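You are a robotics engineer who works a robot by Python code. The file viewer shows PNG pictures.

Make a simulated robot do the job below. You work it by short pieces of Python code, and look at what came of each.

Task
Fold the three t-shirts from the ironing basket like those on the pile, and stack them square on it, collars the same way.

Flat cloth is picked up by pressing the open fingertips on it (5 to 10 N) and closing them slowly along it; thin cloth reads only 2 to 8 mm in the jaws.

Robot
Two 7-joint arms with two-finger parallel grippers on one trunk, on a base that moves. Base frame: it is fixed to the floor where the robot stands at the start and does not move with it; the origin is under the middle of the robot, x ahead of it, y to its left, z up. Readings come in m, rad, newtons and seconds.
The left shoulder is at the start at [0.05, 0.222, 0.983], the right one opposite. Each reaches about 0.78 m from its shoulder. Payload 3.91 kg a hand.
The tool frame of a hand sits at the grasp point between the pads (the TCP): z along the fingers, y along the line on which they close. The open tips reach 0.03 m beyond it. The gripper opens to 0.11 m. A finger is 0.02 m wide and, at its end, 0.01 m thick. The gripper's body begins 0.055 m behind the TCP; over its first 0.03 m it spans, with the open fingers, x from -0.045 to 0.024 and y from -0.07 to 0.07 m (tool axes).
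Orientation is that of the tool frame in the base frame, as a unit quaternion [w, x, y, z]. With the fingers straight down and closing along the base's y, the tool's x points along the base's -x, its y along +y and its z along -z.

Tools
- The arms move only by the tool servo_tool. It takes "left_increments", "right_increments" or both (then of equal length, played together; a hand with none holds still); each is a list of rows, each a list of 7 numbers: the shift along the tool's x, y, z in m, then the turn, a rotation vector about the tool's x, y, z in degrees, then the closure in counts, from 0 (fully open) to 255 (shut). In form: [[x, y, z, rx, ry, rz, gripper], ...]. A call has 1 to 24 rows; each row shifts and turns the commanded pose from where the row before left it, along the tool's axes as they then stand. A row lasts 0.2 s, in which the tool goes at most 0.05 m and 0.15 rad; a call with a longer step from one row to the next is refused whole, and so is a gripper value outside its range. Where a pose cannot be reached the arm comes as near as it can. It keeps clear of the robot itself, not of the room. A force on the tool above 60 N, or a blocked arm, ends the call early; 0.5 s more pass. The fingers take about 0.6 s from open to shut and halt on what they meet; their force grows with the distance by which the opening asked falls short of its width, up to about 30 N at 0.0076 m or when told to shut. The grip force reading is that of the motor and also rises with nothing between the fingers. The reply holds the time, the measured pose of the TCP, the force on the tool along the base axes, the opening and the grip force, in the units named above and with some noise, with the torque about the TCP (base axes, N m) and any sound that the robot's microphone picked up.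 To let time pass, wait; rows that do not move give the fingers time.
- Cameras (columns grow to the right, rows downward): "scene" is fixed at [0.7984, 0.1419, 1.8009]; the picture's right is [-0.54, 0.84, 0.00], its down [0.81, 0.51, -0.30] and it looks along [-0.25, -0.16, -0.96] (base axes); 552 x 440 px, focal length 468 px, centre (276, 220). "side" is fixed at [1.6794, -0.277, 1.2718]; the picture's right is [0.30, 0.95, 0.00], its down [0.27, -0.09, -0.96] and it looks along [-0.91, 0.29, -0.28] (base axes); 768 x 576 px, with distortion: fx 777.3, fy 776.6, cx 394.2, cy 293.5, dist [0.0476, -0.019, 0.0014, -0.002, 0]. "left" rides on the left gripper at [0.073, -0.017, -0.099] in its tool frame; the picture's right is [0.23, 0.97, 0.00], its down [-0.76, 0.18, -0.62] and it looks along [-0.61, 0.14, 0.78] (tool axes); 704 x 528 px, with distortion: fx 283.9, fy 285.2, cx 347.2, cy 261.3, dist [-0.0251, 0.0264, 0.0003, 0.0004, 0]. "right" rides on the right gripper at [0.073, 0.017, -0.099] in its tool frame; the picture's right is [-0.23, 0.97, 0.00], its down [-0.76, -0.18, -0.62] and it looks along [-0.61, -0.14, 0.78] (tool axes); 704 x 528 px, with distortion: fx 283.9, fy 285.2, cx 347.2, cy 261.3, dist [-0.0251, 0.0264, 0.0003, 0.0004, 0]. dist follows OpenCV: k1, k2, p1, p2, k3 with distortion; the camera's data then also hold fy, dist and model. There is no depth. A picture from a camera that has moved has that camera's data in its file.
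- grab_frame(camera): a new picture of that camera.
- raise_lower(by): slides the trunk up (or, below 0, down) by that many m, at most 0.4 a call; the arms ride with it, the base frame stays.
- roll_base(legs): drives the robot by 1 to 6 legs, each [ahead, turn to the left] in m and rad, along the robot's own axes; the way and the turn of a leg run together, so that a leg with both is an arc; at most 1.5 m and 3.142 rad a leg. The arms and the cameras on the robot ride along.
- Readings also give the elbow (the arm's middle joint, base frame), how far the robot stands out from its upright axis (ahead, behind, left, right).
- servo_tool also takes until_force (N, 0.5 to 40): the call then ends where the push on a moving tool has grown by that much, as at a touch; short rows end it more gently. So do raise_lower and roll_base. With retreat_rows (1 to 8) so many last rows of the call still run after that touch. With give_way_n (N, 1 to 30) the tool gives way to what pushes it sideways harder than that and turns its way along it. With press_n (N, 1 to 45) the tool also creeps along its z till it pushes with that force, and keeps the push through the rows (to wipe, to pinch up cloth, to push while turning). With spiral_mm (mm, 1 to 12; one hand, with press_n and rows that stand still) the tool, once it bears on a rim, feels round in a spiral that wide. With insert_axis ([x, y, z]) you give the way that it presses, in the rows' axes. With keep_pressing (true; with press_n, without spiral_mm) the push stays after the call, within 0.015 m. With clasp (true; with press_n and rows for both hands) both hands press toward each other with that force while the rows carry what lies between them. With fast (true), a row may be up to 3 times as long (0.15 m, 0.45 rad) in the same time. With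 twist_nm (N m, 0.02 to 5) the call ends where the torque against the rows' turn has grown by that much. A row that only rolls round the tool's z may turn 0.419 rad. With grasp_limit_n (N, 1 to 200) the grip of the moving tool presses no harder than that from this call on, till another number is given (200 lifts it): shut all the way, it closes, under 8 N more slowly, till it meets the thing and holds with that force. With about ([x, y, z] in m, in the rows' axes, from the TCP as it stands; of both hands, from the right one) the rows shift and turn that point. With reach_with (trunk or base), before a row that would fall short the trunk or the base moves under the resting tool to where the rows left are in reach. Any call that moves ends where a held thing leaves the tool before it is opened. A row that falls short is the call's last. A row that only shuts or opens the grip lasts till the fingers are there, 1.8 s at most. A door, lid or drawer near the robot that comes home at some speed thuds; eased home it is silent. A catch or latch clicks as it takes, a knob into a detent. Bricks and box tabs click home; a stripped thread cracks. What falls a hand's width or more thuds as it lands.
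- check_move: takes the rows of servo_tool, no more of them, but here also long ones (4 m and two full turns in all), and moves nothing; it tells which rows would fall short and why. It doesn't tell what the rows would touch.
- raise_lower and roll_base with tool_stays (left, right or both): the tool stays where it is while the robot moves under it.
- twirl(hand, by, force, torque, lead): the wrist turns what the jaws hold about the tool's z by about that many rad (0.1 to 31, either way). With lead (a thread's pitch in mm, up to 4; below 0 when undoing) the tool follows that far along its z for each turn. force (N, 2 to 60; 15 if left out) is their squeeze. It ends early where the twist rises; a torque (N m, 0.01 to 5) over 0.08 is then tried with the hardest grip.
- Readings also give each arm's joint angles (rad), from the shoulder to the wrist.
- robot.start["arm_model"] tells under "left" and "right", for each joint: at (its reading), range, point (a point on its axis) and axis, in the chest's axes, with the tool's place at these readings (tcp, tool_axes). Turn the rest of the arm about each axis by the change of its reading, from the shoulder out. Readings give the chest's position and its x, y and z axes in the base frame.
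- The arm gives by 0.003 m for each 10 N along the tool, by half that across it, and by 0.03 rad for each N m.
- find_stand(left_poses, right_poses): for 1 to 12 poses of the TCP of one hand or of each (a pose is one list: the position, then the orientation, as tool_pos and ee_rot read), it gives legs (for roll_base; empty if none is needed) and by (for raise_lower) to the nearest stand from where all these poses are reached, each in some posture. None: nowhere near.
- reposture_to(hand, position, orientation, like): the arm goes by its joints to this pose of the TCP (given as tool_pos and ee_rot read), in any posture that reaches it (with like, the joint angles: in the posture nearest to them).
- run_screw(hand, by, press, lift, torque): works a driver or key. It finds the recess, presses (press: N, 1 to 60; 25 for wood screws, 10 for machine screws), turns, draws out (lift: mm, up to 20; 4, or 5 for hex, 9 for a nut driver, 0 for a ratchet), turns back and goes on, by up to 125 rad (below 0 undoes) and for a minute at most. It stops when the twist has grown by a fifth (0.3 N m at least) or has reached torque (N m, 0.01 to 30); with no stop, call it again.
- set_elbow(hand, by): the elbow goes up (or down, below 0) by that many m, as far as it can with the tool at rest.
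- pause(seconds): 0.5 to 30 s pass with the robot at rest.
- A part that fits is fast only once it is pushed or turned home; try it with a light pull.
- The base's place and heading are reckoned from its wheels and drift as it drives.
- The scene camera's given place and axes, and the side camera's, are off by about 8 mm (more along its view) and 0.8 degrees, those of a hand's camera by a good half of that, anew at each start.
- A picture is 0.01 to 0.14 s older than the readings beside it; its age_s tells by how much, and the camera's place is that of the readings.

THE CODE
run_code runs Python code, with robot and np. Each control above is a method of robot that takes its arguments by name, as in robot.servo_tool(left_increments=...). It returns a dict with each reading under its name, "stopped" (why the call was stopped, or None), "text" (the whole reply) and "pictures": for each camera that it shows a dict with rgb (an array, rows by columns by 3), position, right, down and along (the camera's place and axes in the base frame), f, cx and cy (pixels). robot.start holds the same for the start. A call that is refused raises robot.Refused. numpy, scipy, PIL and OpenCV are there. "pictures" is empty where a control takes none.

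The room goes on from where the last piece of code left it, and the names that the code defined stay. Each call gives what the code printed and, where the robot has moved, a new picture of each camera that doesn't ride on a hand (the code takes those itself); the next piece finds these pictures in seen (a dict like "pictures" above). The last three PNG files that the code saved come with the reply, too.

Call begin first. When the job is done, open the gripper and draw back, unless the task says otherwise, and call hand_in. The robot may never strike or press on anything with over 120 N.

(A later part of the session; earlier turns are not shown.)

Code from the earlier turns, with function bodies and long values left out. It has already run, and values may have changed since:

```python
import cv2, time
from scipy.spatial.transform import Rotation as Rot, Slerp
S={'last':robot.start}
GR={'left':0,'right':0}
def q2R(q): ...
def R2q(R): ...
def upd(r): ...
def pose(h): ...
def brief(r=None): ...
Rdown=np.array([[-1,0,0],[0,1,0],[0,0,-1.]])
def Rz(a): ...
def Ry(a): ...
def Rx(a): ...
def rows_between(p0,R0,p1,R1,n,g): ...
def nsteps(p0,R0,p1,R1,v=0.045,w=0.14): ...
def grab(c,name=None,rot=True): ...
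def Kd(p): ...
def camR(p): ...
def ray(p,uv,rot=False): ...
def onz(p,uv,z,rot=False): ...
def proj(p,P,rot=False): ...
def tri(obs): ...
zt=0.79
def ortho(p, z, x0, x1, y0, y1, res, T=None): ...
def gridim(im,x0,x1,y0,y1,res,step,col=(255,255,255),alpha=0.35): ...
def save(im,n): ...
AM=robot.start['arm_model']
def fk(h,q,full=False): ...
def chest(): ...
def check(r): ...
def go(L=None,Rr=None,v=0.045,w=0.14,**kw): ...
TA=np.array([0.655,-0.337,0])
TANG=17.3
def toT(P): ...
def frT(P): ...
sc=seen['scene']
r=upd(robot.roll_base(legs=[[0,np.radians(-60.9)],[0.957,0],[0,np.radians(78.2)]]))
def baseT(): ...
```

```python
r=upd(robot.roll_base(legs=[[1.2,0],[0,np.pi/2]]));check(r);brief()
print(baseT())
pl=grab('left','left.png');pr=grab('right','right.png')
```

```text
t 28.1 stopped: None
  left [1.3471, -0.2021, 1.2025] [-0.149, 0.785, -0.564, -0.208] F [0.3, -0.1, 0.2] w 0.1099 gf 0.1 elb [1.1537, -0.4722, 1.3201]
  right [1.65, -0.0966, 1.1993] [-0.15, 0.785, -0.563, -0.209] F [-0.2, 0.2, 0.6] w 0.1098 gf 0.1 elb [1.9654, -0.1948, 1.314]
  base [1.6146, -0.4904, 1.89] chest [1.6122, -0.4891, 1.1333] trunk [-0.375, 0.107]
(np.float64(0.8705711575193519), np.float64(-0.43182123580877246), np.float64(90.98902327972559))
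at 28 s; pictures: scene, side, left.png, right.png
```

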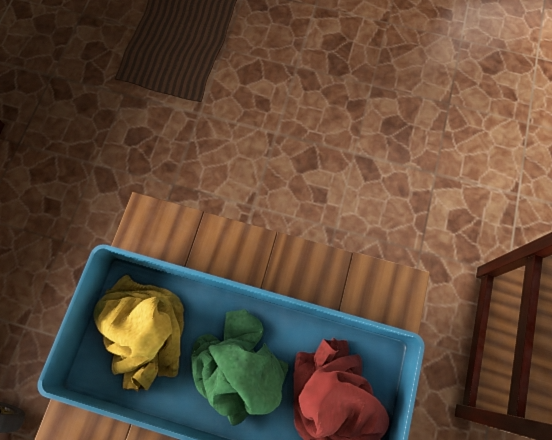

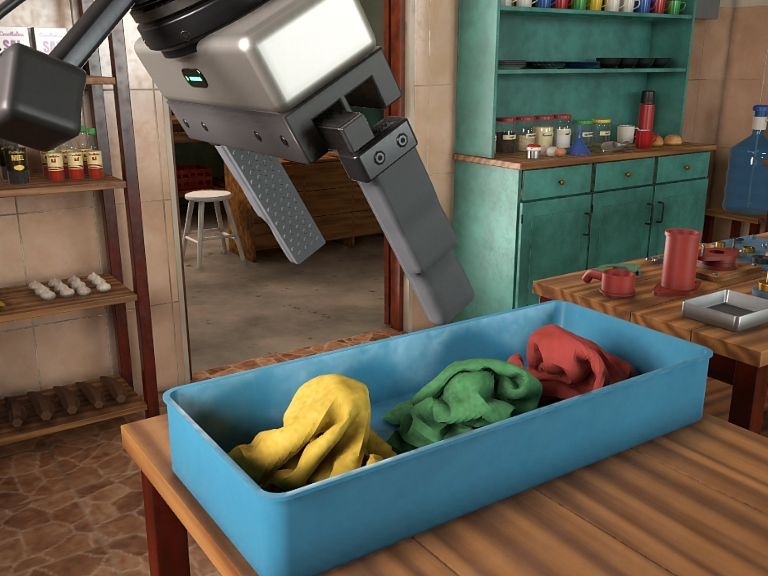

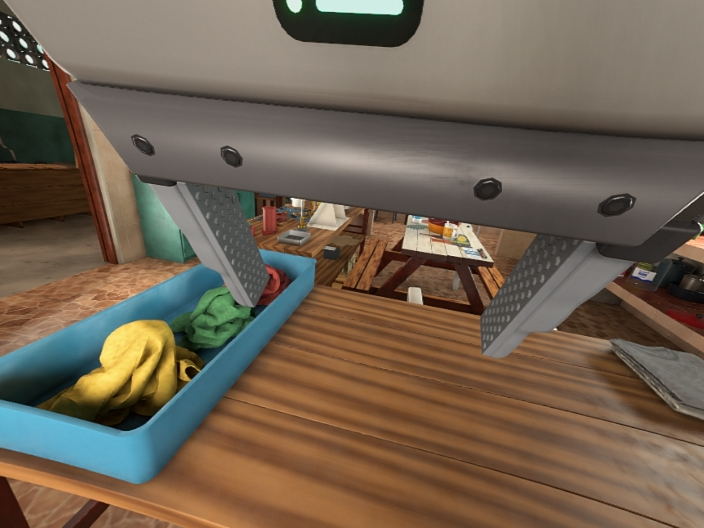

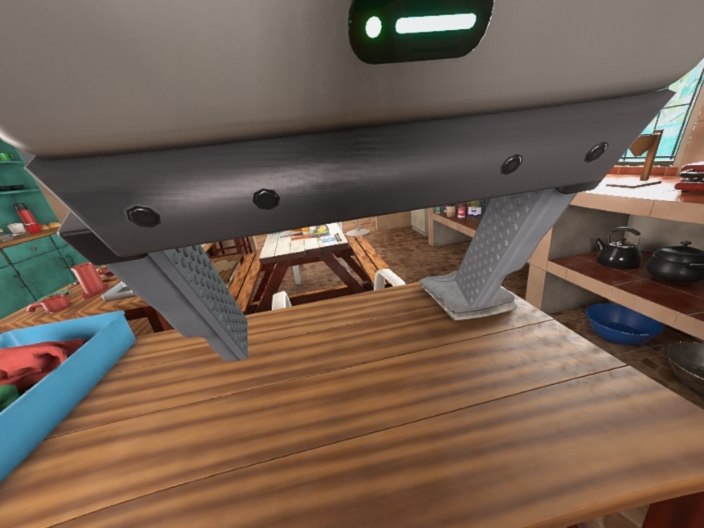

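```python
WF={'o':frT([0.87,0,0]),'a':107.3}
def toW(P): return (np.array(P,float)-WF['o'])@Rz(WF['a'])
def frW(P): return np.array(P,float)@Rz(WF['a']).T+WF['o']
def pose(h):
    r=S['last']; return toW(r[h+'_tool_pos']),Rz(WF['a']).T@q2R(r[h+'_ee_rot'])
def chest():
    r=S['last']; return toW(r['chest position']),Rz(WF['a']).T@np.array(r['chest axes']).T
def baseW():
    x,y,a=S['last']['robot x, y, heading']; p=toW([x,y,0]); return np.array([p[0],p[1],(np.degrees(a)-WF['a']+180)%360-180])
def picW(p):
    p=dict(p); p['position']=toW(p['position'])
    for k in('right','down','along'): p[k]=Rz(WF['a']).T@p[k]
    return p
def grab(c,name=None):
    r=robot.grab_frame(camera=c); p=picW(r['pictures'][c]); p['cam']=c
    if name:
        im=p['rgb']
        if c in('left','right'): im=im[::-1,::-1]
        save(im,name)
    return p
def force(h): return Rz(WF['a']).T@np.array(S['last'][h+'_contact_force'])
def brief():
    r=S['last']; np.set_printoptions(precision=3,suppress=True,linewidth=160)
    for h in['left','right']:
        p,R=pose(h); print(' ',h[0].upper(),p,'z',R[:,2].round(2),'y',R[:,1].round(2),'F',force(h).round(1),'w',r[h+'_width'],'gf',r[h+'_grip_force'],'q',np.round(r[h+'_joint angles'],2))
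    print('  t',r['time_s'],'base',baseW(),'chest z',r['chest position'][2])
r=go(L=([-0.12,0.17,0.88],Ry(-15)@Rdown),Rr=([-0.12,-0.17,0.88],Ry(-15)@Rdown));brief()
pl=grab('left','left.png');pr=grab('right','right.png')
```

```text
!! right hand out of reach, approached as far as the arm can: row 6 (row 6: joint 4 at its end (1 is at the shoulder); short by 0.021 m and 0.017 rad)
  L [-0.109  0.17   0.961] z [ 0.32 -0.   -0.95] y [-0.  1. -0.] F [-0.8  0.5 -0.1] w 0.1099 gf 0.0 q [ 2.17  0.83 -2.15  2.5  -1.78  1.2  -1.5 ]
  R [-0.103 -0.164  0.983] z [ 0.34  0.   -0.94] y [-0.01  1.   -0.  ] F [0.  0.1 0.6] w 0.1098 gf 0.0 q [ 2.23  0.88 -2.12  2.51 -1.7   1.24 -1.53]
  t 30.3 base [-0.432 -0.001  1.046] chest z 1.1324
at 30 s; pictures: scene, side, left.png, right.png
```

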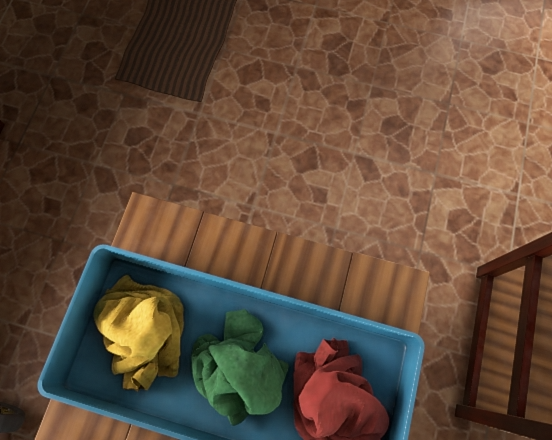

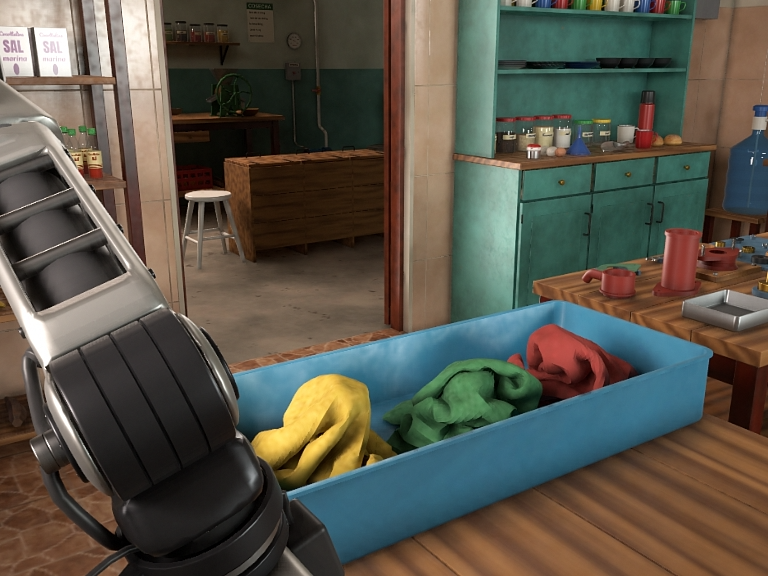

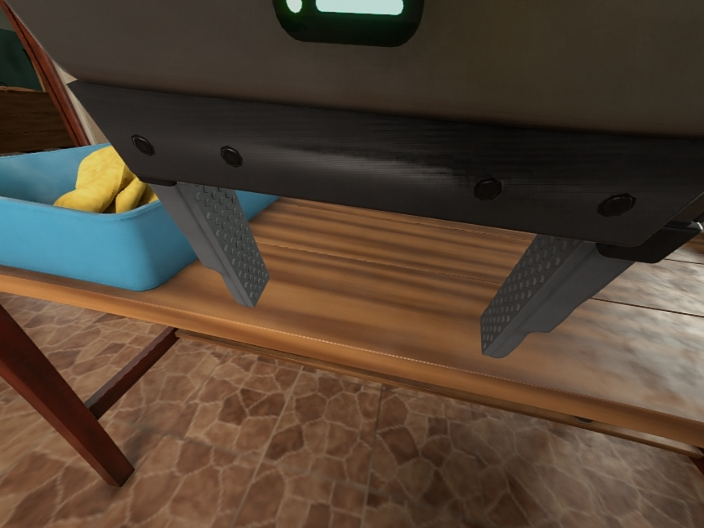

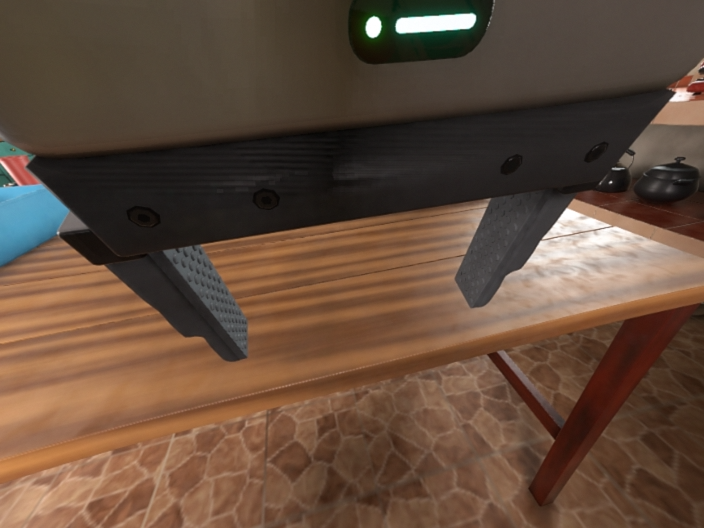

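```python
r=upd(robot.raise_lower(by=-0.24));check(r);brief()
r=go(L=(None,Ry(-35)@Rdown),Rr=(None,Ry(-35)@Rdown));brief()
pl=grab('left','left.png');pr=grab('right','right.png')
```

```text
L [-0.109  0.168  0.722] z [ 0.32 -0.   -0.95] y [-0.  1. -0.] F [-0.3  0.1 -0.5] w 0.1099 gf 0.1 q [ 2.17  0.82 -2.17  2.5  -1.79  1.18 -1.49]
  R [-0.102 -0.164  0.742] z [ 0.34  0.   -0.94] y [-0.01  1.   -0.  ] F [ 0.4 -0.7  1. ] w 0.1098 gf 0.0 q [ 2.22  0.88 -2.13  2.51 -1.71  1.24 -1.53]
  t 33.8 base [-0.432 -0.001  1.046] chest z 0.8962
  !! left hand out of reach, approached as far as the arm can: row 1 (row 1: joint 4 at its end (1 is at the shoulder); short by 0.001 m and 0.07 rad)
  !! right hand out of reach, approached as far as the arm can: row 1 (row 1: joint 4 at its end (1 is at the shoulder); short by 0.002 m and 0.087 rad)
  L [-0.109  0.17   0.72 ] z [ 0.34  0.01 -0.94] y [-0.01  1.    0.  ] F [-0.1  0.4  0.2] w 0.1099 gf 0.0 q [ 2.17  0.82 -2.17  2.51 -1.82  1.19 -1.47]
  R [-0.1   -0.164  0.742] z [ 0.34 -0.   -0.94] y [-0.01  1.   -0.  ] F [ 0.4 -0.8 -0.1] w 0.1098 gf 0.1 q [ 2.22  0.88 -2.13  2.51 -1.71  1.24 -1.53]
  t 34.9 base [-0.432 -0.001  1.046] chest z 0.8962
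at 35 s; pictures: scene, side, left.png, right.png
```

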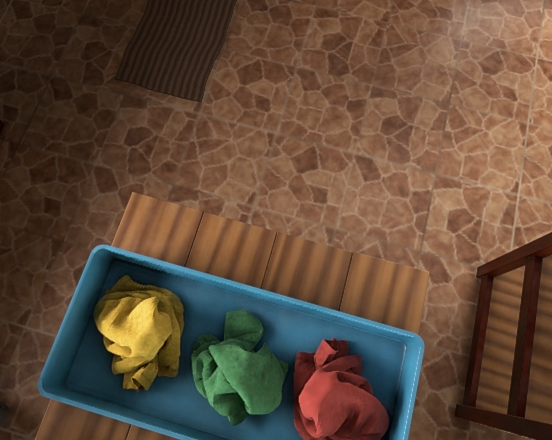

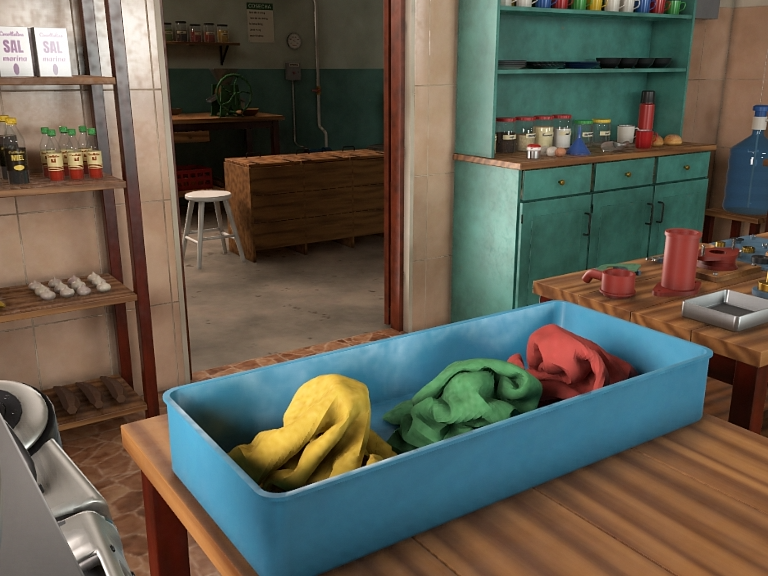

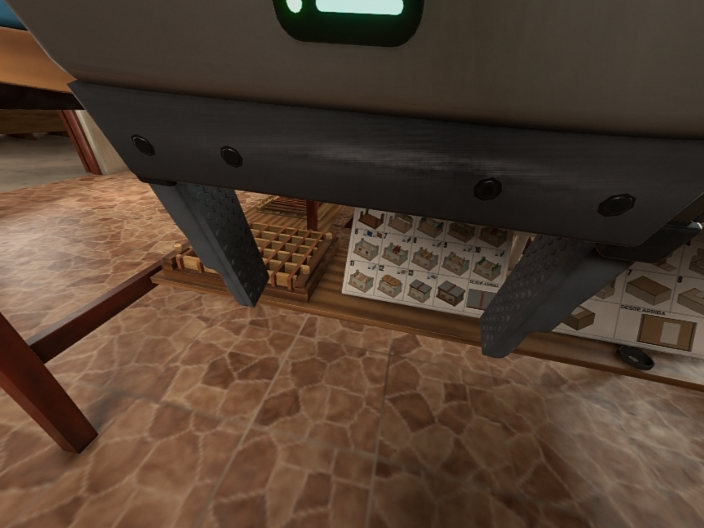

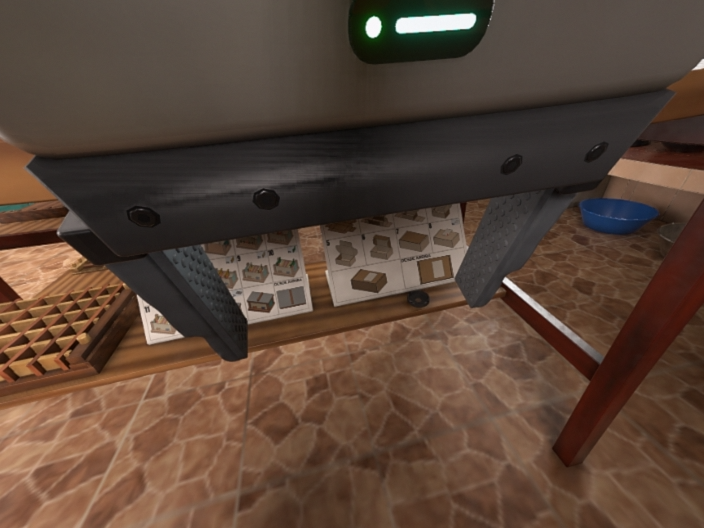

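```python
r=upd(robot.raise_lower(by=0.33));check(r)
r=go(L=([-0.02,0.2,1.2],Ry(-10)@Rdown),Rr=([-0.02,-0.2,1.2],Ry(-10)@Rdown));brief()
r=upd(robot.roll_base(legs=[[0.19,0]]));check(r)
r=go(L=([0.15,0.2,1.25],Ry(0)@Rdown),Rr=([0.26,-0.42,1.15],Rz(-10)@Ry(-5)@Rdown));brief()
pl=grab('left','left.png');pr=grab('right','right.png')
b=(-0.1,0.8,-0.9,0.9,0.002)
save(np.vstack([gridim(ortho(p,zt,*b),*b,0.1) for p in(pl,pr)]),'a.png')
```

```text
L [-0.022  0.201  1.2  ] z [ 0.17 -0.01 -0.99] y [ 0.01  1.   -0.01] F [-0.2 -0.7 -0.1] w 0.1099 gf 0.1 q [ 2.34  0.81 -1.96  1.91 -1.17  1.5  -2.17]
  R [-0.021 -0.201  1.2  ] z [ 0.17  0.   -0.98] y [0. 1. 0.] F [ 0.1  0.2 -0.5] w 0.1098 gf 0.1 q [ 2.36  0.88 -1.97  1.95 -1.18  1.52 -2.13]
  t 40.8 base [-0.432 -0.001  1.046] chest z 1.2236
  L [0.149 0.2   1.251] z [-0. -0. -1.] y [ 0.  1. -0.] F [-0.5  0.5  0. ] w 0.1099 gf 0.1 q [ 2.37  0.73 -1.89  1.74 -0.96  1.71 -2.21]
  R [ 0.258 -0.421  1.151] z [ 0.09 -0.01 -1.  ] y [0.18 0.98 0.  ] F [ 0.1 -0.7  1.2] w 0.1098 gf 0.1 q [ 2.18  1.06 -2.09  1.32 -1.33  1.58 -2.75]
  t 44.3 base [-0.241  0.008  0.989] chest z 1.2245
at 44 s; pictures: scene, side, left.png, right.png, a.png
```

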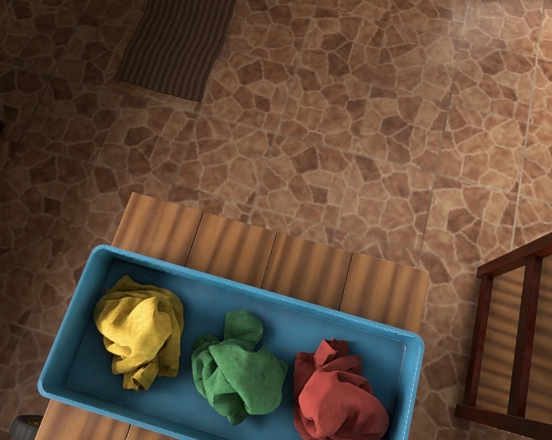

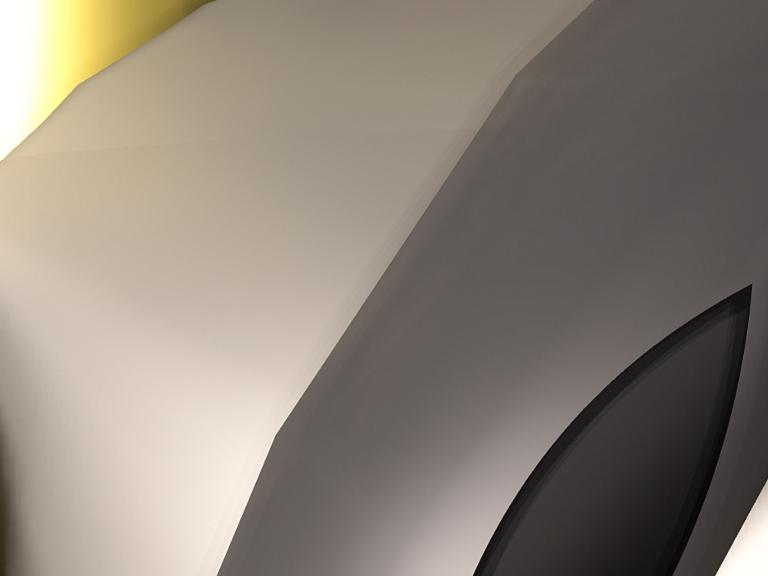

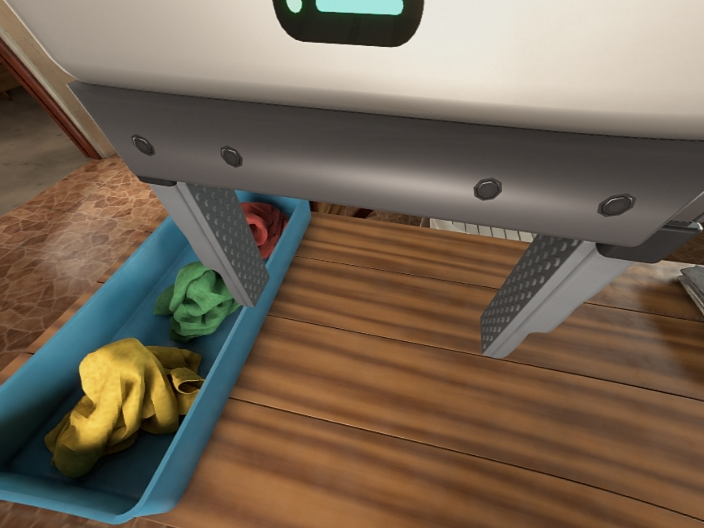

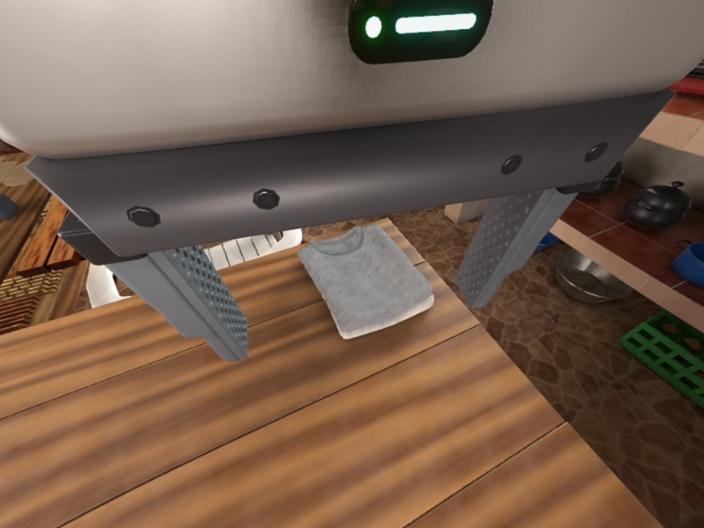

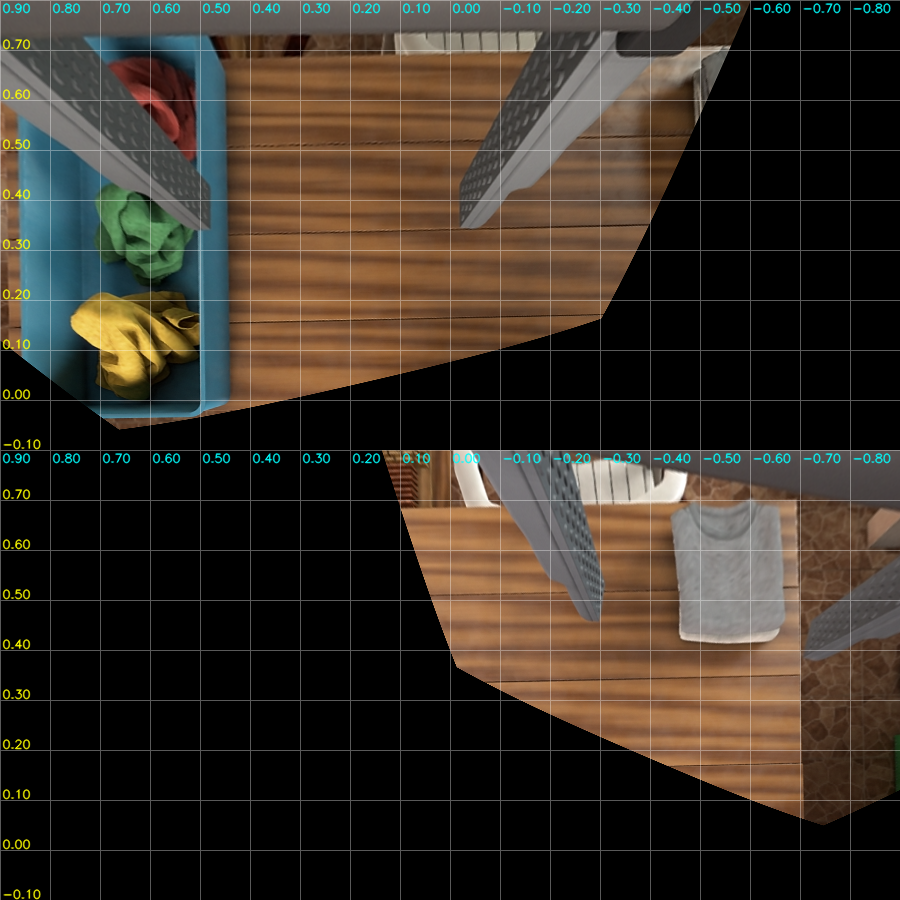

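```python
r=go(Rr=([0.38,-0.46,0.98],Rz(-25)@Ry(-22)@Rdown));brief()
p1=grab('right')
def crop(p,x0,y0,x1,y1,s=3):
    im=p['rgb'][::-1,::-1] if p.get('cam') in('left','right') else p['rgb']
    return cv2.resize(np.ascontiguousarray(im[y0:y1,x0:x1]),None,fx=s,fy=s,interpolation=cv2.INTER_CUBIC)
save(crop(p1,170,190,530,430,2.5),'a.png')
r=go(Rr=([0.40,-0.33,0.87],Rz(-60)@Ry(-42)@Rdown));brief()
p2=grab('right');save(crop(p2,120,190,600,430,2),'b.png')
```

```text
L [0.15  0.2   1.251] z [-0. -0. -1.] y [ 0.  1. -0.] F [-0.3 -0.6  0. ] w 0.1099 gf 0.0 q [ 2.37  0.73 -1.89  1.74 -0.96  1.71 -2.21]
  R [ 0.381 -0.46   0.982] z [ 0.34 -0.16 -0.93] y [ 0.42  0.91 -0.01] F [-0.4  0.4  1.2] w 0.1098 gf 0.1 q [ 1.66  0.8  -2.1   0.85 -1.41  0.93 -2.61]
  t 45.8 base [-0.241  0.008  0.989] chest z 1.2265
  L [0.151 0.199 1.251] z [-0. -0. -1.] y [ 0.  1. -0.] F [ 0.4 -0.2 -1. ] w 0.1099 gf 0.1 q [ 2.39  0.72 -1.91  1.73 -0.95  1.71 -2.22]
  R [ 0.397 -0.33   0.868] z [ 0.33 -0.58 -0.74] y [0.87 0.5  0.  ] F [ 0.5 -0.1 -0.7] w 0.1098 gf 0.1 q [ 1.38  0.33 -2.18  0.72 -2.02  1.05 -1.27]
  t 47.2 base [-0.241  0.008  0.989] chest z 1.2224
at 47 s; pictures: scene, side, a.png, b.png
```

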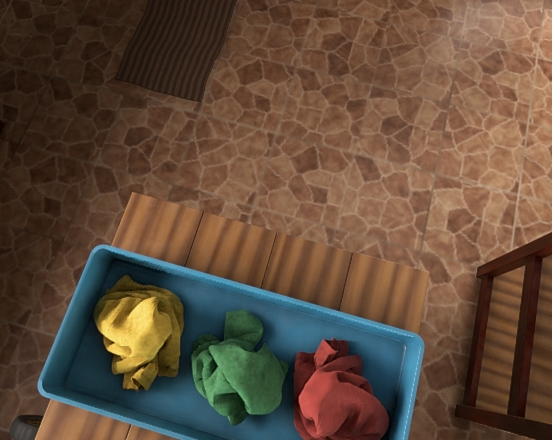

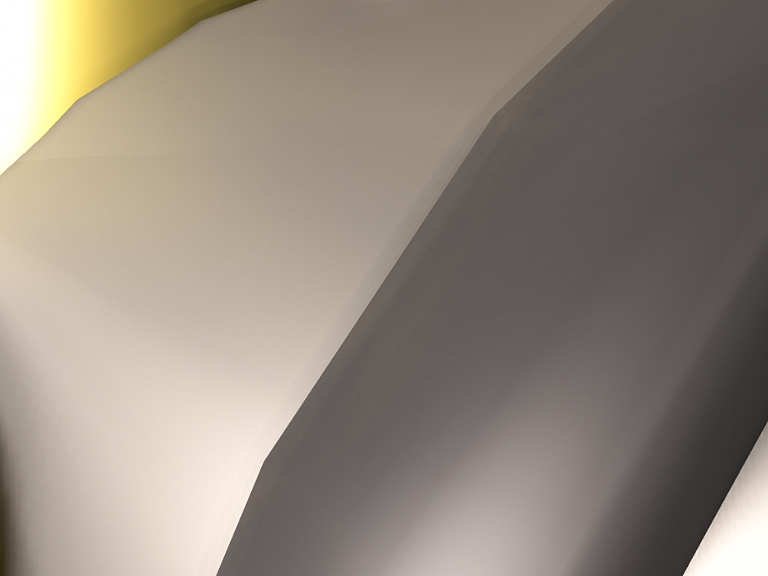

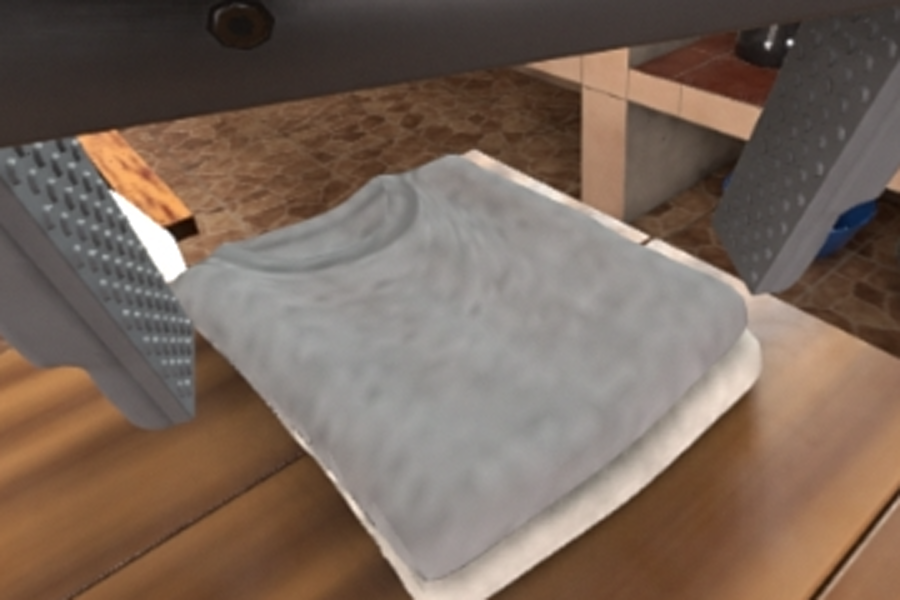

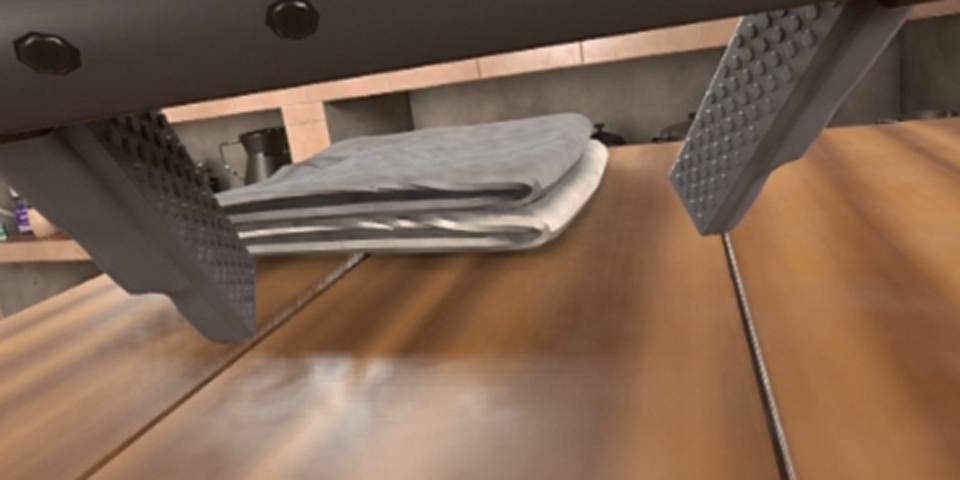

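```python
r=go(Rr=([0.44,-0.32,0.87],Rz(-42)@Ry(-42)@Rdown));brief()
p3=grab('right');save(crop(p3,120,190,600,430,2),'b.png')
r=go(Rr=([0.33,-0.48,1.05],Rz(-8)@Ry(-5)@Rdown));brief()
p4=grab('right')
b=(0.35,0.75,-0.75,-0.35,0.0008)
save(np.hstack([gridim(ortho(p,0.83,*b),*b,0.05) for p in(p1,p4)]),'a.png')
```

```text
L [0.151 0.199 1.251] z [-0. -0. -1.] y [ 0.  1. -0.] F [0.4 0.5 0.3] w 0.1099 gf 0.2 q [ 2.39  0.72 -1.91  1.73 -0.95  1.71 -2.22]
  R [ 0.441 -0.32   0.87 ] z [ 0.5  -0.45 -0.74] y [ 0.67  0.74 -0.  ] F [ 0.1  0.3 -0.6] w 0.1098 gf 0.0 q [ 1.35  0.3  -2.15  0.57 -2.    0.8  -1.61]
  t 48.2 base [-0.241  0.008  0.989] chest z 1.2223
  !! right hand out of reach, approached as far as the arm can: row 7 (row 7: joint 7 at its end (1 is at the shoulder); short by 0.023 m and 0.07 rad)
  L [0.151 0.199 1.252] z [ 0. -0. -1.] y [ 0.  1. -0.] F [-0.4  0.4  0.3] w 0.1099 gf 0.1 q [ 2.4   0.72 -1.9   1.72 -0.94  1.72 -2.22]
  R [ 0.34  -0.466  1.034] z [ 0.14 -0.04 -0.99] y [ 0.18  0.98 -0.02] F [-0.9 -0.8  0.8] w 0.1098 gf 0.1 q [ 1.64  0.87 -1.71  0.8  -1.52  1.4  -3.01]
  t 52.6 base [-0.241  0.008  0.989] chest z 1.2164
at 53 s; pictures: scene, side, b.png, a.png
```

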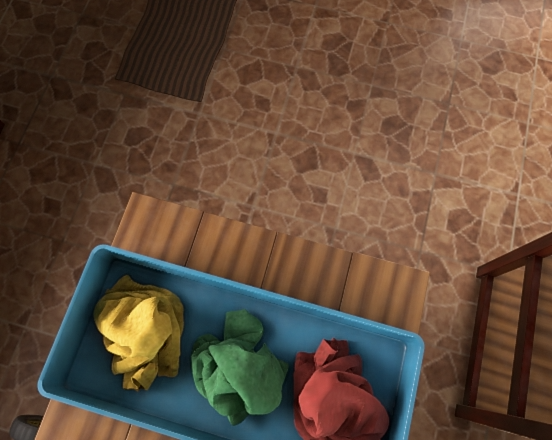

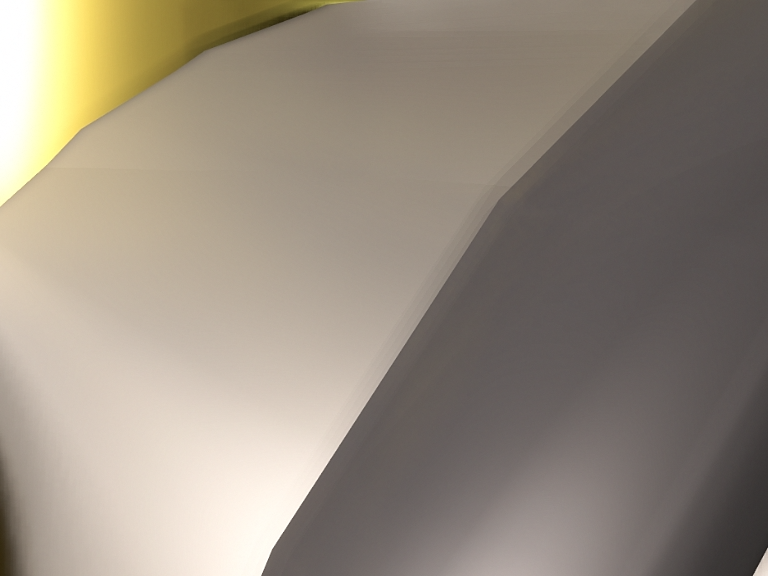

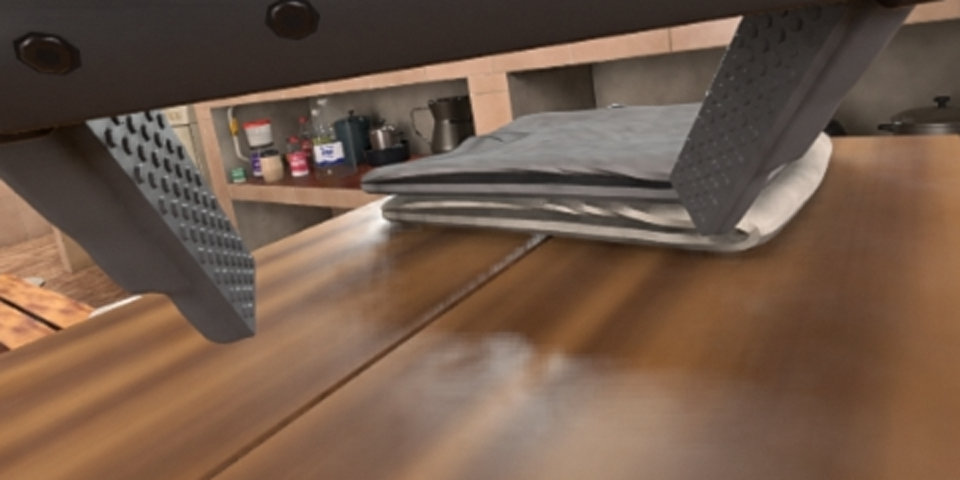

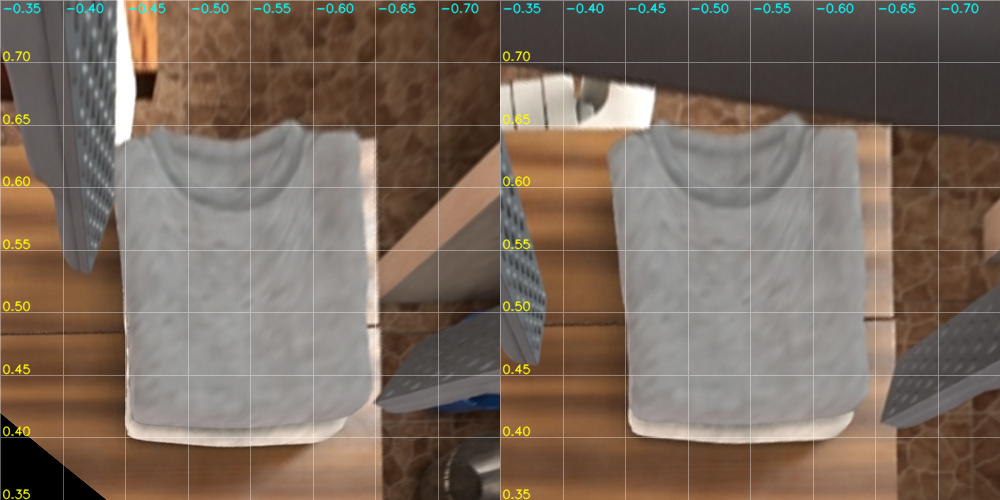

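```python
def ori(yaw=0,tilt=0,roll=0):
    # yaw of the hand about the vertical; tilt: fingers lean 'forward' (away from the camera side); roll: fingers lean to the hand's left
    return Rz(yaw)@Ry(-tilt)@Rx(roll)@Rdown
def cnt(w): return float(np.clip(255*(1-w/0.11),0,255))
def mkrows(h,way,n_list,start=None):
    p,R=start or pose(h); g=GR[h]; rows=[]
    for (p1,R1,g1),n in zip(way,n_list):
        p1=p if p1 is None else np.array(p1,float); R1=R if R1 is None else R1; g1=g if g1 is None else g1
        rr=rows_between(p,R,p1,R1,n,g)
        for i,x in enumerate(rr): x[6]=float(g+(g1-g)*(i+1)/n)
        rows+=rr; p,R,g=p1,R1,g1
    return rows
def path(L=None,Rr=None,v=0.04,w=0.13,n=None,dry=False,quiet=False,**kw):
    ways={h:[tuple(x)+(None,)*(3-len(x)) for x in wy] for h,wy in(('left',L),('right',Rr)) if wy is not None}
    m=len(next(iter(ways.values()))); ns=[1]*m
    for h,wy in ways.items():
        p,R=pose(h)
        for i,(p1,R1,g1) in enumerate(wy):
            p1=p if p1 is None else np.array(p1,float); R1=R if R1 is None else R1
            ns[i]=max(ns[i],nsteps(p,R,p1,R1,v[i] if isinstance(v,list) else v,w)); p,R=p1,R1
    if n is not None: ns=[max(a,b or 1) for a,b in zip(ns,n)]
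    rows={h:mkrows(h,ways[h],ns) for h in ways}
    N=sum(ns); ok=True
    if dry:
        print(robot.check_move(**{h+'_increments':mkrows(h,ways[h],[1]*m) for h in ways})['text']); return
    for i in range(0,N,24):
        r=upd(robot.servo_tool(**{h+'_increments':rows[h][i:i+24] for h in rows},**kw))
        for h in rows: GR[h]=rows[h][min(i+24,N)-1][6]
        bad=(bool(r['stopped']) or any('out of reach' in k for k in r)) if quiet else check(r)
        if bad: ok=False;break
    return ok
def one(h,way,**kw): return path(**{('L' if h=='left' else 'Rr'):way},**kw)
path(L=[([0.15,0.2,0.86],ori(0),cnt(0.04))],Rr=[([0.15,-0.2,0.86],ori(0),cnt(0.04))]);brief()
for h in['left','right']:
    p,R=pose(h)
    one(h,[(p-[0,0,0.06],)],v=0.004,until_force=3);r=upd(robot.pause(seconds=0.6));brief()
    p,R=pose(h);one(h,[(p+[0,0,0.05],)])
```

```text
L [0.147 0.2   0.859] z [-0.  0. -1.] y [0. 1. 0.] F [-0.  -0.1  0.1] w 0.0398 gf 0.2 q [ 1.57  0.7  -2.18  1.85 -1.76  1.   -1.96]
  R [ 0.149 -0.198  0.862] z [-0.  0. -1.] y [0.01 1.   0.  ] F [-1.  -0.3  0.1] w 0.0397 gf 0.0 q [ 1.35  0.88 -1.89  1.9  -1.87  1.17 -2.01]
  t 55.3 base [-0.241  0.008  0.989] chest z 1.2196
  !! stopped in row 10 (left hand): the force on the tool changed by as much as was asked; the commanded pose now lies on the row's line, as far along as the tool got
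  L [0.148 0.201 0.832] z [-0.  0. -1.] y [0. 1. 0.] F [-0.  -0.4 -0.1] w 0.0398 gf 0.1 q [ 1.5   0.67 -2.19  1.78 -1.8   0.95 -1.96]
  R [ 0.149 -0.198  0.862] z [-0.  0. -1.] y [0. 1. 0.] F [ 0.6  0.6 -0.7] w 0.0397 gf 0.1 q [ 1.35  0.88 -1.89  1.89 -1.87  1.17 -2.02]
  t 58.3 base [-0.241  0.008  0.989] chest z 1.2196
  !! stopped in row 10 (right hand): the force on the tool changed by as much as was asked; the commanded pose now lies on the row's line, as far along as the tool got
  L [0.148 0.202 0.879] z [-0.  0. -1.] y [0. 1. 0.] F [-0.1  0.3  0.4] w 0.0398 gf 0.1 q [ 1.61  0.72 -2.15  1.89 -1.73  1.04 -1.97]
  R [ 0.147 -0.198  0.83 ] z [-0.  0. -1.] y [0. 1. 0.] F [-0.8 -0.5  0.3] w 0.0397 gf 0.2 q [ 1.29  0.84 -1.9   1.83 -1.92  1.11 -2.02]
  t 62.2 base [-0.241  0.008  0.989] chest z 1.2196
at 63 s; pictures: scene, side
```

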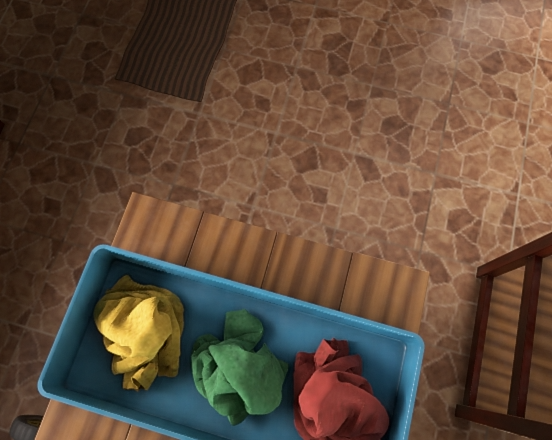

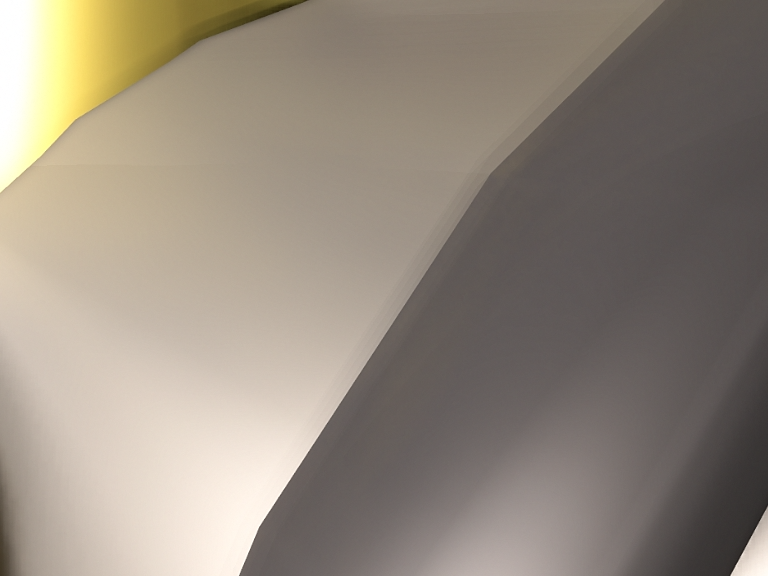

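```python
for h in['left','right']:
    p,R=pose(h); one(h,[([p[0],p[1],0.835],)])
    one(h,[(None,)],n=[8],press_n=6); print(h,pose(h)[0],force(h))
    p,R=pose(h);one(h,[(p+[0,0,0.08],)])
CAL={'left':[],'right':[]}
def snap(h):
    p=grab(h); 
    r=S['last']; p['tp'],p['tR']=pose(h); return p
views=[((0.12,0.25,1.15),20,-5),((0.2,0.3,1.05),60,-10),((0.25,0.25,1.1),110,-10),((0.15,0.3,1.0),70,5),((0.05,0.35,1.1),30,-10),((0.2,0.2,1.2),45,0)]
for (p,yw,tl) in views:
    ok=path(L=[(p,ori(yw,tl))],Rr=[((p[0],-p[1],p[2]),ori(-yw,tl))]); upd(robot.pause(seconds=0.5))
    for h in CAL: CAL[h].append(snap(h))
brief()
save(np.vstack([np.hstack([cv2.resize(p['rgb'][::-1,::-1][200:],None,fx=.5,fy=.5) for p in CAL[h][i:i+3]]) for h in CAL for i in(0,3)]),'a.png')
```

```text
!! left_mean force: [-0.51, -0.9, 3.69]
  !! right_mean force: [-0.05, 0.21, 0.0]
left [0.148 0.202 0.831] [-0.95   1.658  6.2  ]
  !! left_mean force: [0.04, 0.12, 0.06]
  !! right_mean force: [0.81, -0.61, 4.46]
right [ 0.147 -0.198  0.829] [-1.114 -1.224  4.2  ]
  L [0.198 0.198 1.202] z [ 0.  0. -1.] y [-0.71  0.71 -0.  ] F [0.3 0.1 0.3] w 0.0398 gf 0.0 q [ 2.2   0.68 -1.88  1.64 -1.09  1.65 -1.48]
  R [ 0.2   -0.201  1.2  ] z [-0.  0. -1.] y [ 0.71  0.71 -0.  ] F [ 0.4 -0.5 -0.2] w 0.0399 gf 0.0 q [ 1.99  0.81 -1.58  1.68 -1.24  1.83 -1.43]
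  t 83.7 base [-0.241  0.008  0.989] chest z 1.2211
at 84 s; pictures: scene, side, a.png
```

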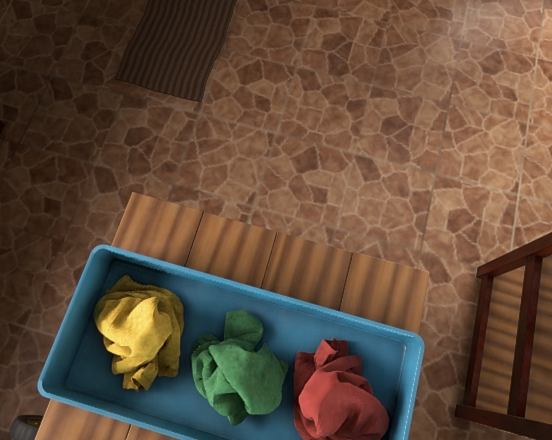

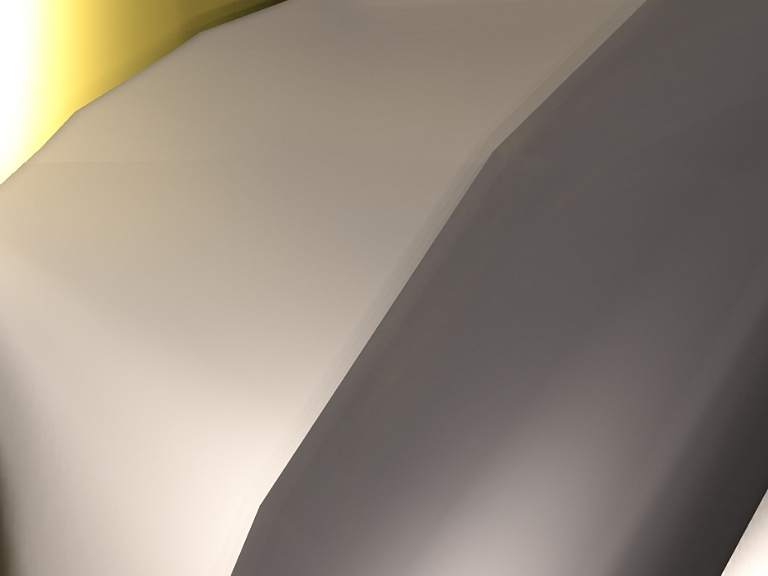

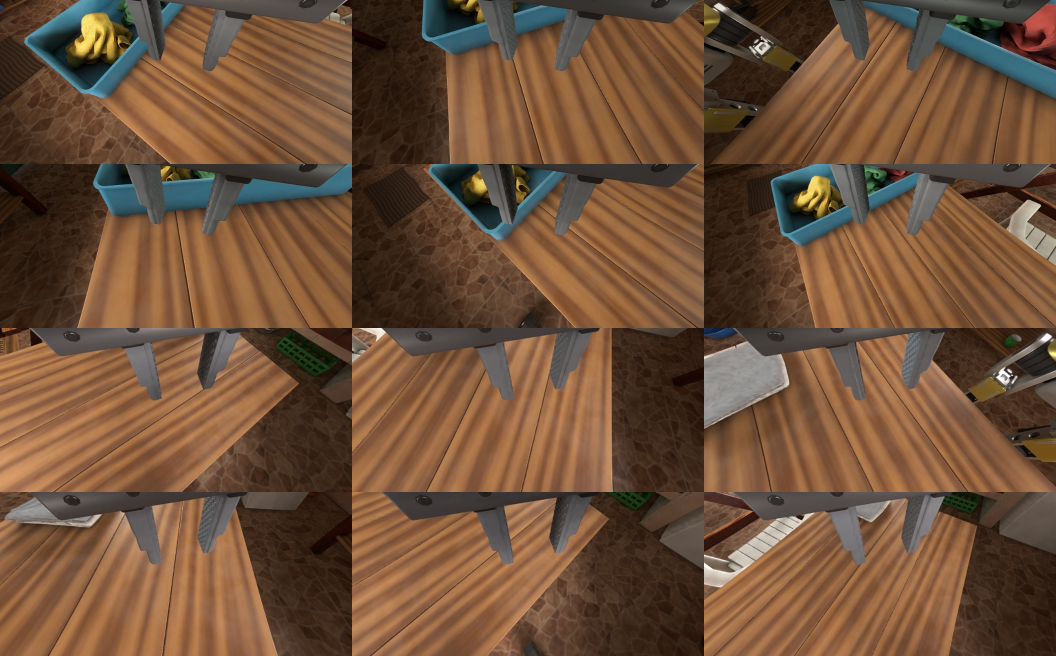

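```python
from scipy import ndimage as ndi, optimize as opt
ZT=0.80
def seam_pts(p,seams=(0.163,0.338,0.513),yr=(-0.68,0.43),tol=0.02,slope=-0.015):
    g=cv2.cvtColor(p['rgb'],cv2.COLOR_RGB2GRAY).astype('f4'); rgb=p['rgb'].astype(int)
    wood=((rgb[...,0]-rgb[...,2])>25); wood=ndi.binary_erosion(ndi.binary_closing(wood,iterations=2),iterations=5)
    out=[]
    for k,x0 in enumerate(seams):
        for y in np.arange(yr[0],yr[1],0.01):
            xs=x0+slope*y+np.arange(-tol,tol,0.0004)
            uv=proj(p,np.c_[xs,np.full_like(xs,y),np.full_like(xs,ZT)])
            c=(np.array([x0,y,ZT])-p['position'])@camR(p)
            if c[2]<0.1 or np.linalg.norm(c)>0.75 or uv.min()<4 or uv[:,0].max()>699 or uv[:,1].max()>523: continue
            if not wood[uv[:,1].astype(int),uv[:,0].astype(int)].all(): continue
            s=ndi.map_coordinates(g,[uv[:,1],uv[:,0]],order=3,prefilter=False)
            px=np.linalg.norm(uv[-1]-uv[0])/len(xs)
            d=ndi.gaussian_filter1d(s,0.7/px)-ndi.gaussian_filter1d(s,2.2/px); i=d.argmin()
            if d[i]<-4 and 3<i<len(xs)-4: out.append((k,*uv[i]))
    return np.array(out)
def corr(p,c):
    q=dict(p); Rc=camR(p); R2=Rc@Rot.from_rotvec(c[3:6]).as_matrix()
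    q['position']=p['position']+Rc@c[:3]; q['right'],q['down'],q['along']=R2.T; return q
SP={h:[seam_pts(p) for p in CAL[h]] for h in CAL}
print({h:[len(s) for s in SP[h]] for h in SP})
def resid(x):
    o=[]
    for j,h in enumerate(['left','right']):
        for p,s in zip(CAL[h],SP[h]):
            if len(s)==0: continue
            P=onz(corr(p,x[6*j:6*j+6]),s[:,1:],ZT); o.append((P[:,0]-x[12+s[:,0].astype(int)]-x[15]*P[:,1])/0.001)
    o.append(x[[0,1,2,6,7,8]]/0.003*3);o.append(x[[3,4,5,9,10,11]]/0.006*3)
    return np.concatenate(o)
x0=np.r_[np.zeros(12),0.163,0.338,0.513,-0.015]
print('before',np.median(np.abs(resid(x0))))
so=opt.least_squares(resid,x0,loss='soft_l1'); print(np.median(np.abs(so.fun)),np.percentile(np.abs(so.fun),90)); print(so.x[:12].reshape(2,6)*1000,so.x[12:].round(4).tolist())
```

```text
{'left': [119, 63, 77, 44, 66, 109], 'right': [133, 64, 103, 78, 79, 116]}
before 3.5919313428714306
0.4185725138425686 1.1904793501410698
[[  2.975  -0.495   5.269  -6.173   4.655   9.974]
 [  0.792   2.562   3.041  -3.063 -13.342   4.451]] [0.164, 0.3362, 0.5073, -0.0118]
at 84 s; pictures: none, as the robot has not moved
```

```python
CC={'left':so.x[:6].copy(),'right':so.x[6:12].copy()}
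WF['o']=frW([-0.008,0,0]);WF['a']+=0.676
SEAMS=(0.172,0.344,0.515)
def grab(c,name=None):
    r=robot.grab_frame(camera=c); p=picW(r['pictures'][c]); p['cam']=c
    if c in CC: p=corr(p,CC[c])
    if name: save(p['rgb'][::-1,::-1] if c in CC else p['rgb'],name)
    return p
def check(r):
    bad=any('out of reach' in k for k in r)
    known=('_tool_pos','_ee_rot','_contact_force','_wrist_torque','_width','_grip_force','_joint angles','_elbow',"tool's z of",'trunk travel','robot x, y','stands out','chest ','time_s','mean force')
    for l in r['text'].split('\n'):
        if l.strip() and not any(k in l.split(':')[0] for k in known): print('  !!',l)
    return bad or bool(r['stopped'])
path(L=[([0.13,0.50,1.06],ori(60,-12),0)],Rr=[([0.15,-0.2,1.15],ori(0,0),0)]);brief()
pa=grab('left');save(crop(pa,120,190,600,528,2),'a.png')
path(L=[([0.07,0.56,1.06],ori(10,-15),0)]);brief()
pb=grab('left');save(crop(pb,120,190,600,528,2),'b.png')
```

```text
L [0.131 0.502 1.059] z [-0.1  -0.18 -0.98] y [-0.87  0.5   0.  ] F [0.8 0.8 0.2] w 0.1099 gf 0.0 q [ 2.06  1.45 -2.04  1.51 -1.33  1.69 -2.05]
  R [ 0.149 -0.198  1.149] z [ 0.01  0.   -1.  ] y [-0.  1.  0.] F [ 0.6  1.1 -1.1] w 0.1096 gf 0.0 q [ 1.88  0.96 -1.54  2.01 -1.29  1.75 -2.04]
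  t 86.1 base [-0.233  0.011  0.313] chest z 1.2236
  L [0.068 0.556 1.061] z [-0.25 -0.04 -0.97] y [-0.18  0.98  0.  ] F [-0.8  0.4 -0.7] w 0.1099 gf 0.0 q [ 2.03  1.57 -1.96  1.53 -1.54  1.9  -3.01]
  R [ 0.149 -0.198  1.149] z [ 0.  0. -1.] y [0. 1. 0.] F [ 0.2  0.6 -1. ] w 0.1096 gf 0.0 q [ 1.88  0.95 -1.54  2.01 -1.29  1.75 -2.04]
  t 88.0 base [-0.233  0.011  0.313] chest z 1.2236
at 88 s; pictures: scene, side, a.png, b.png
```

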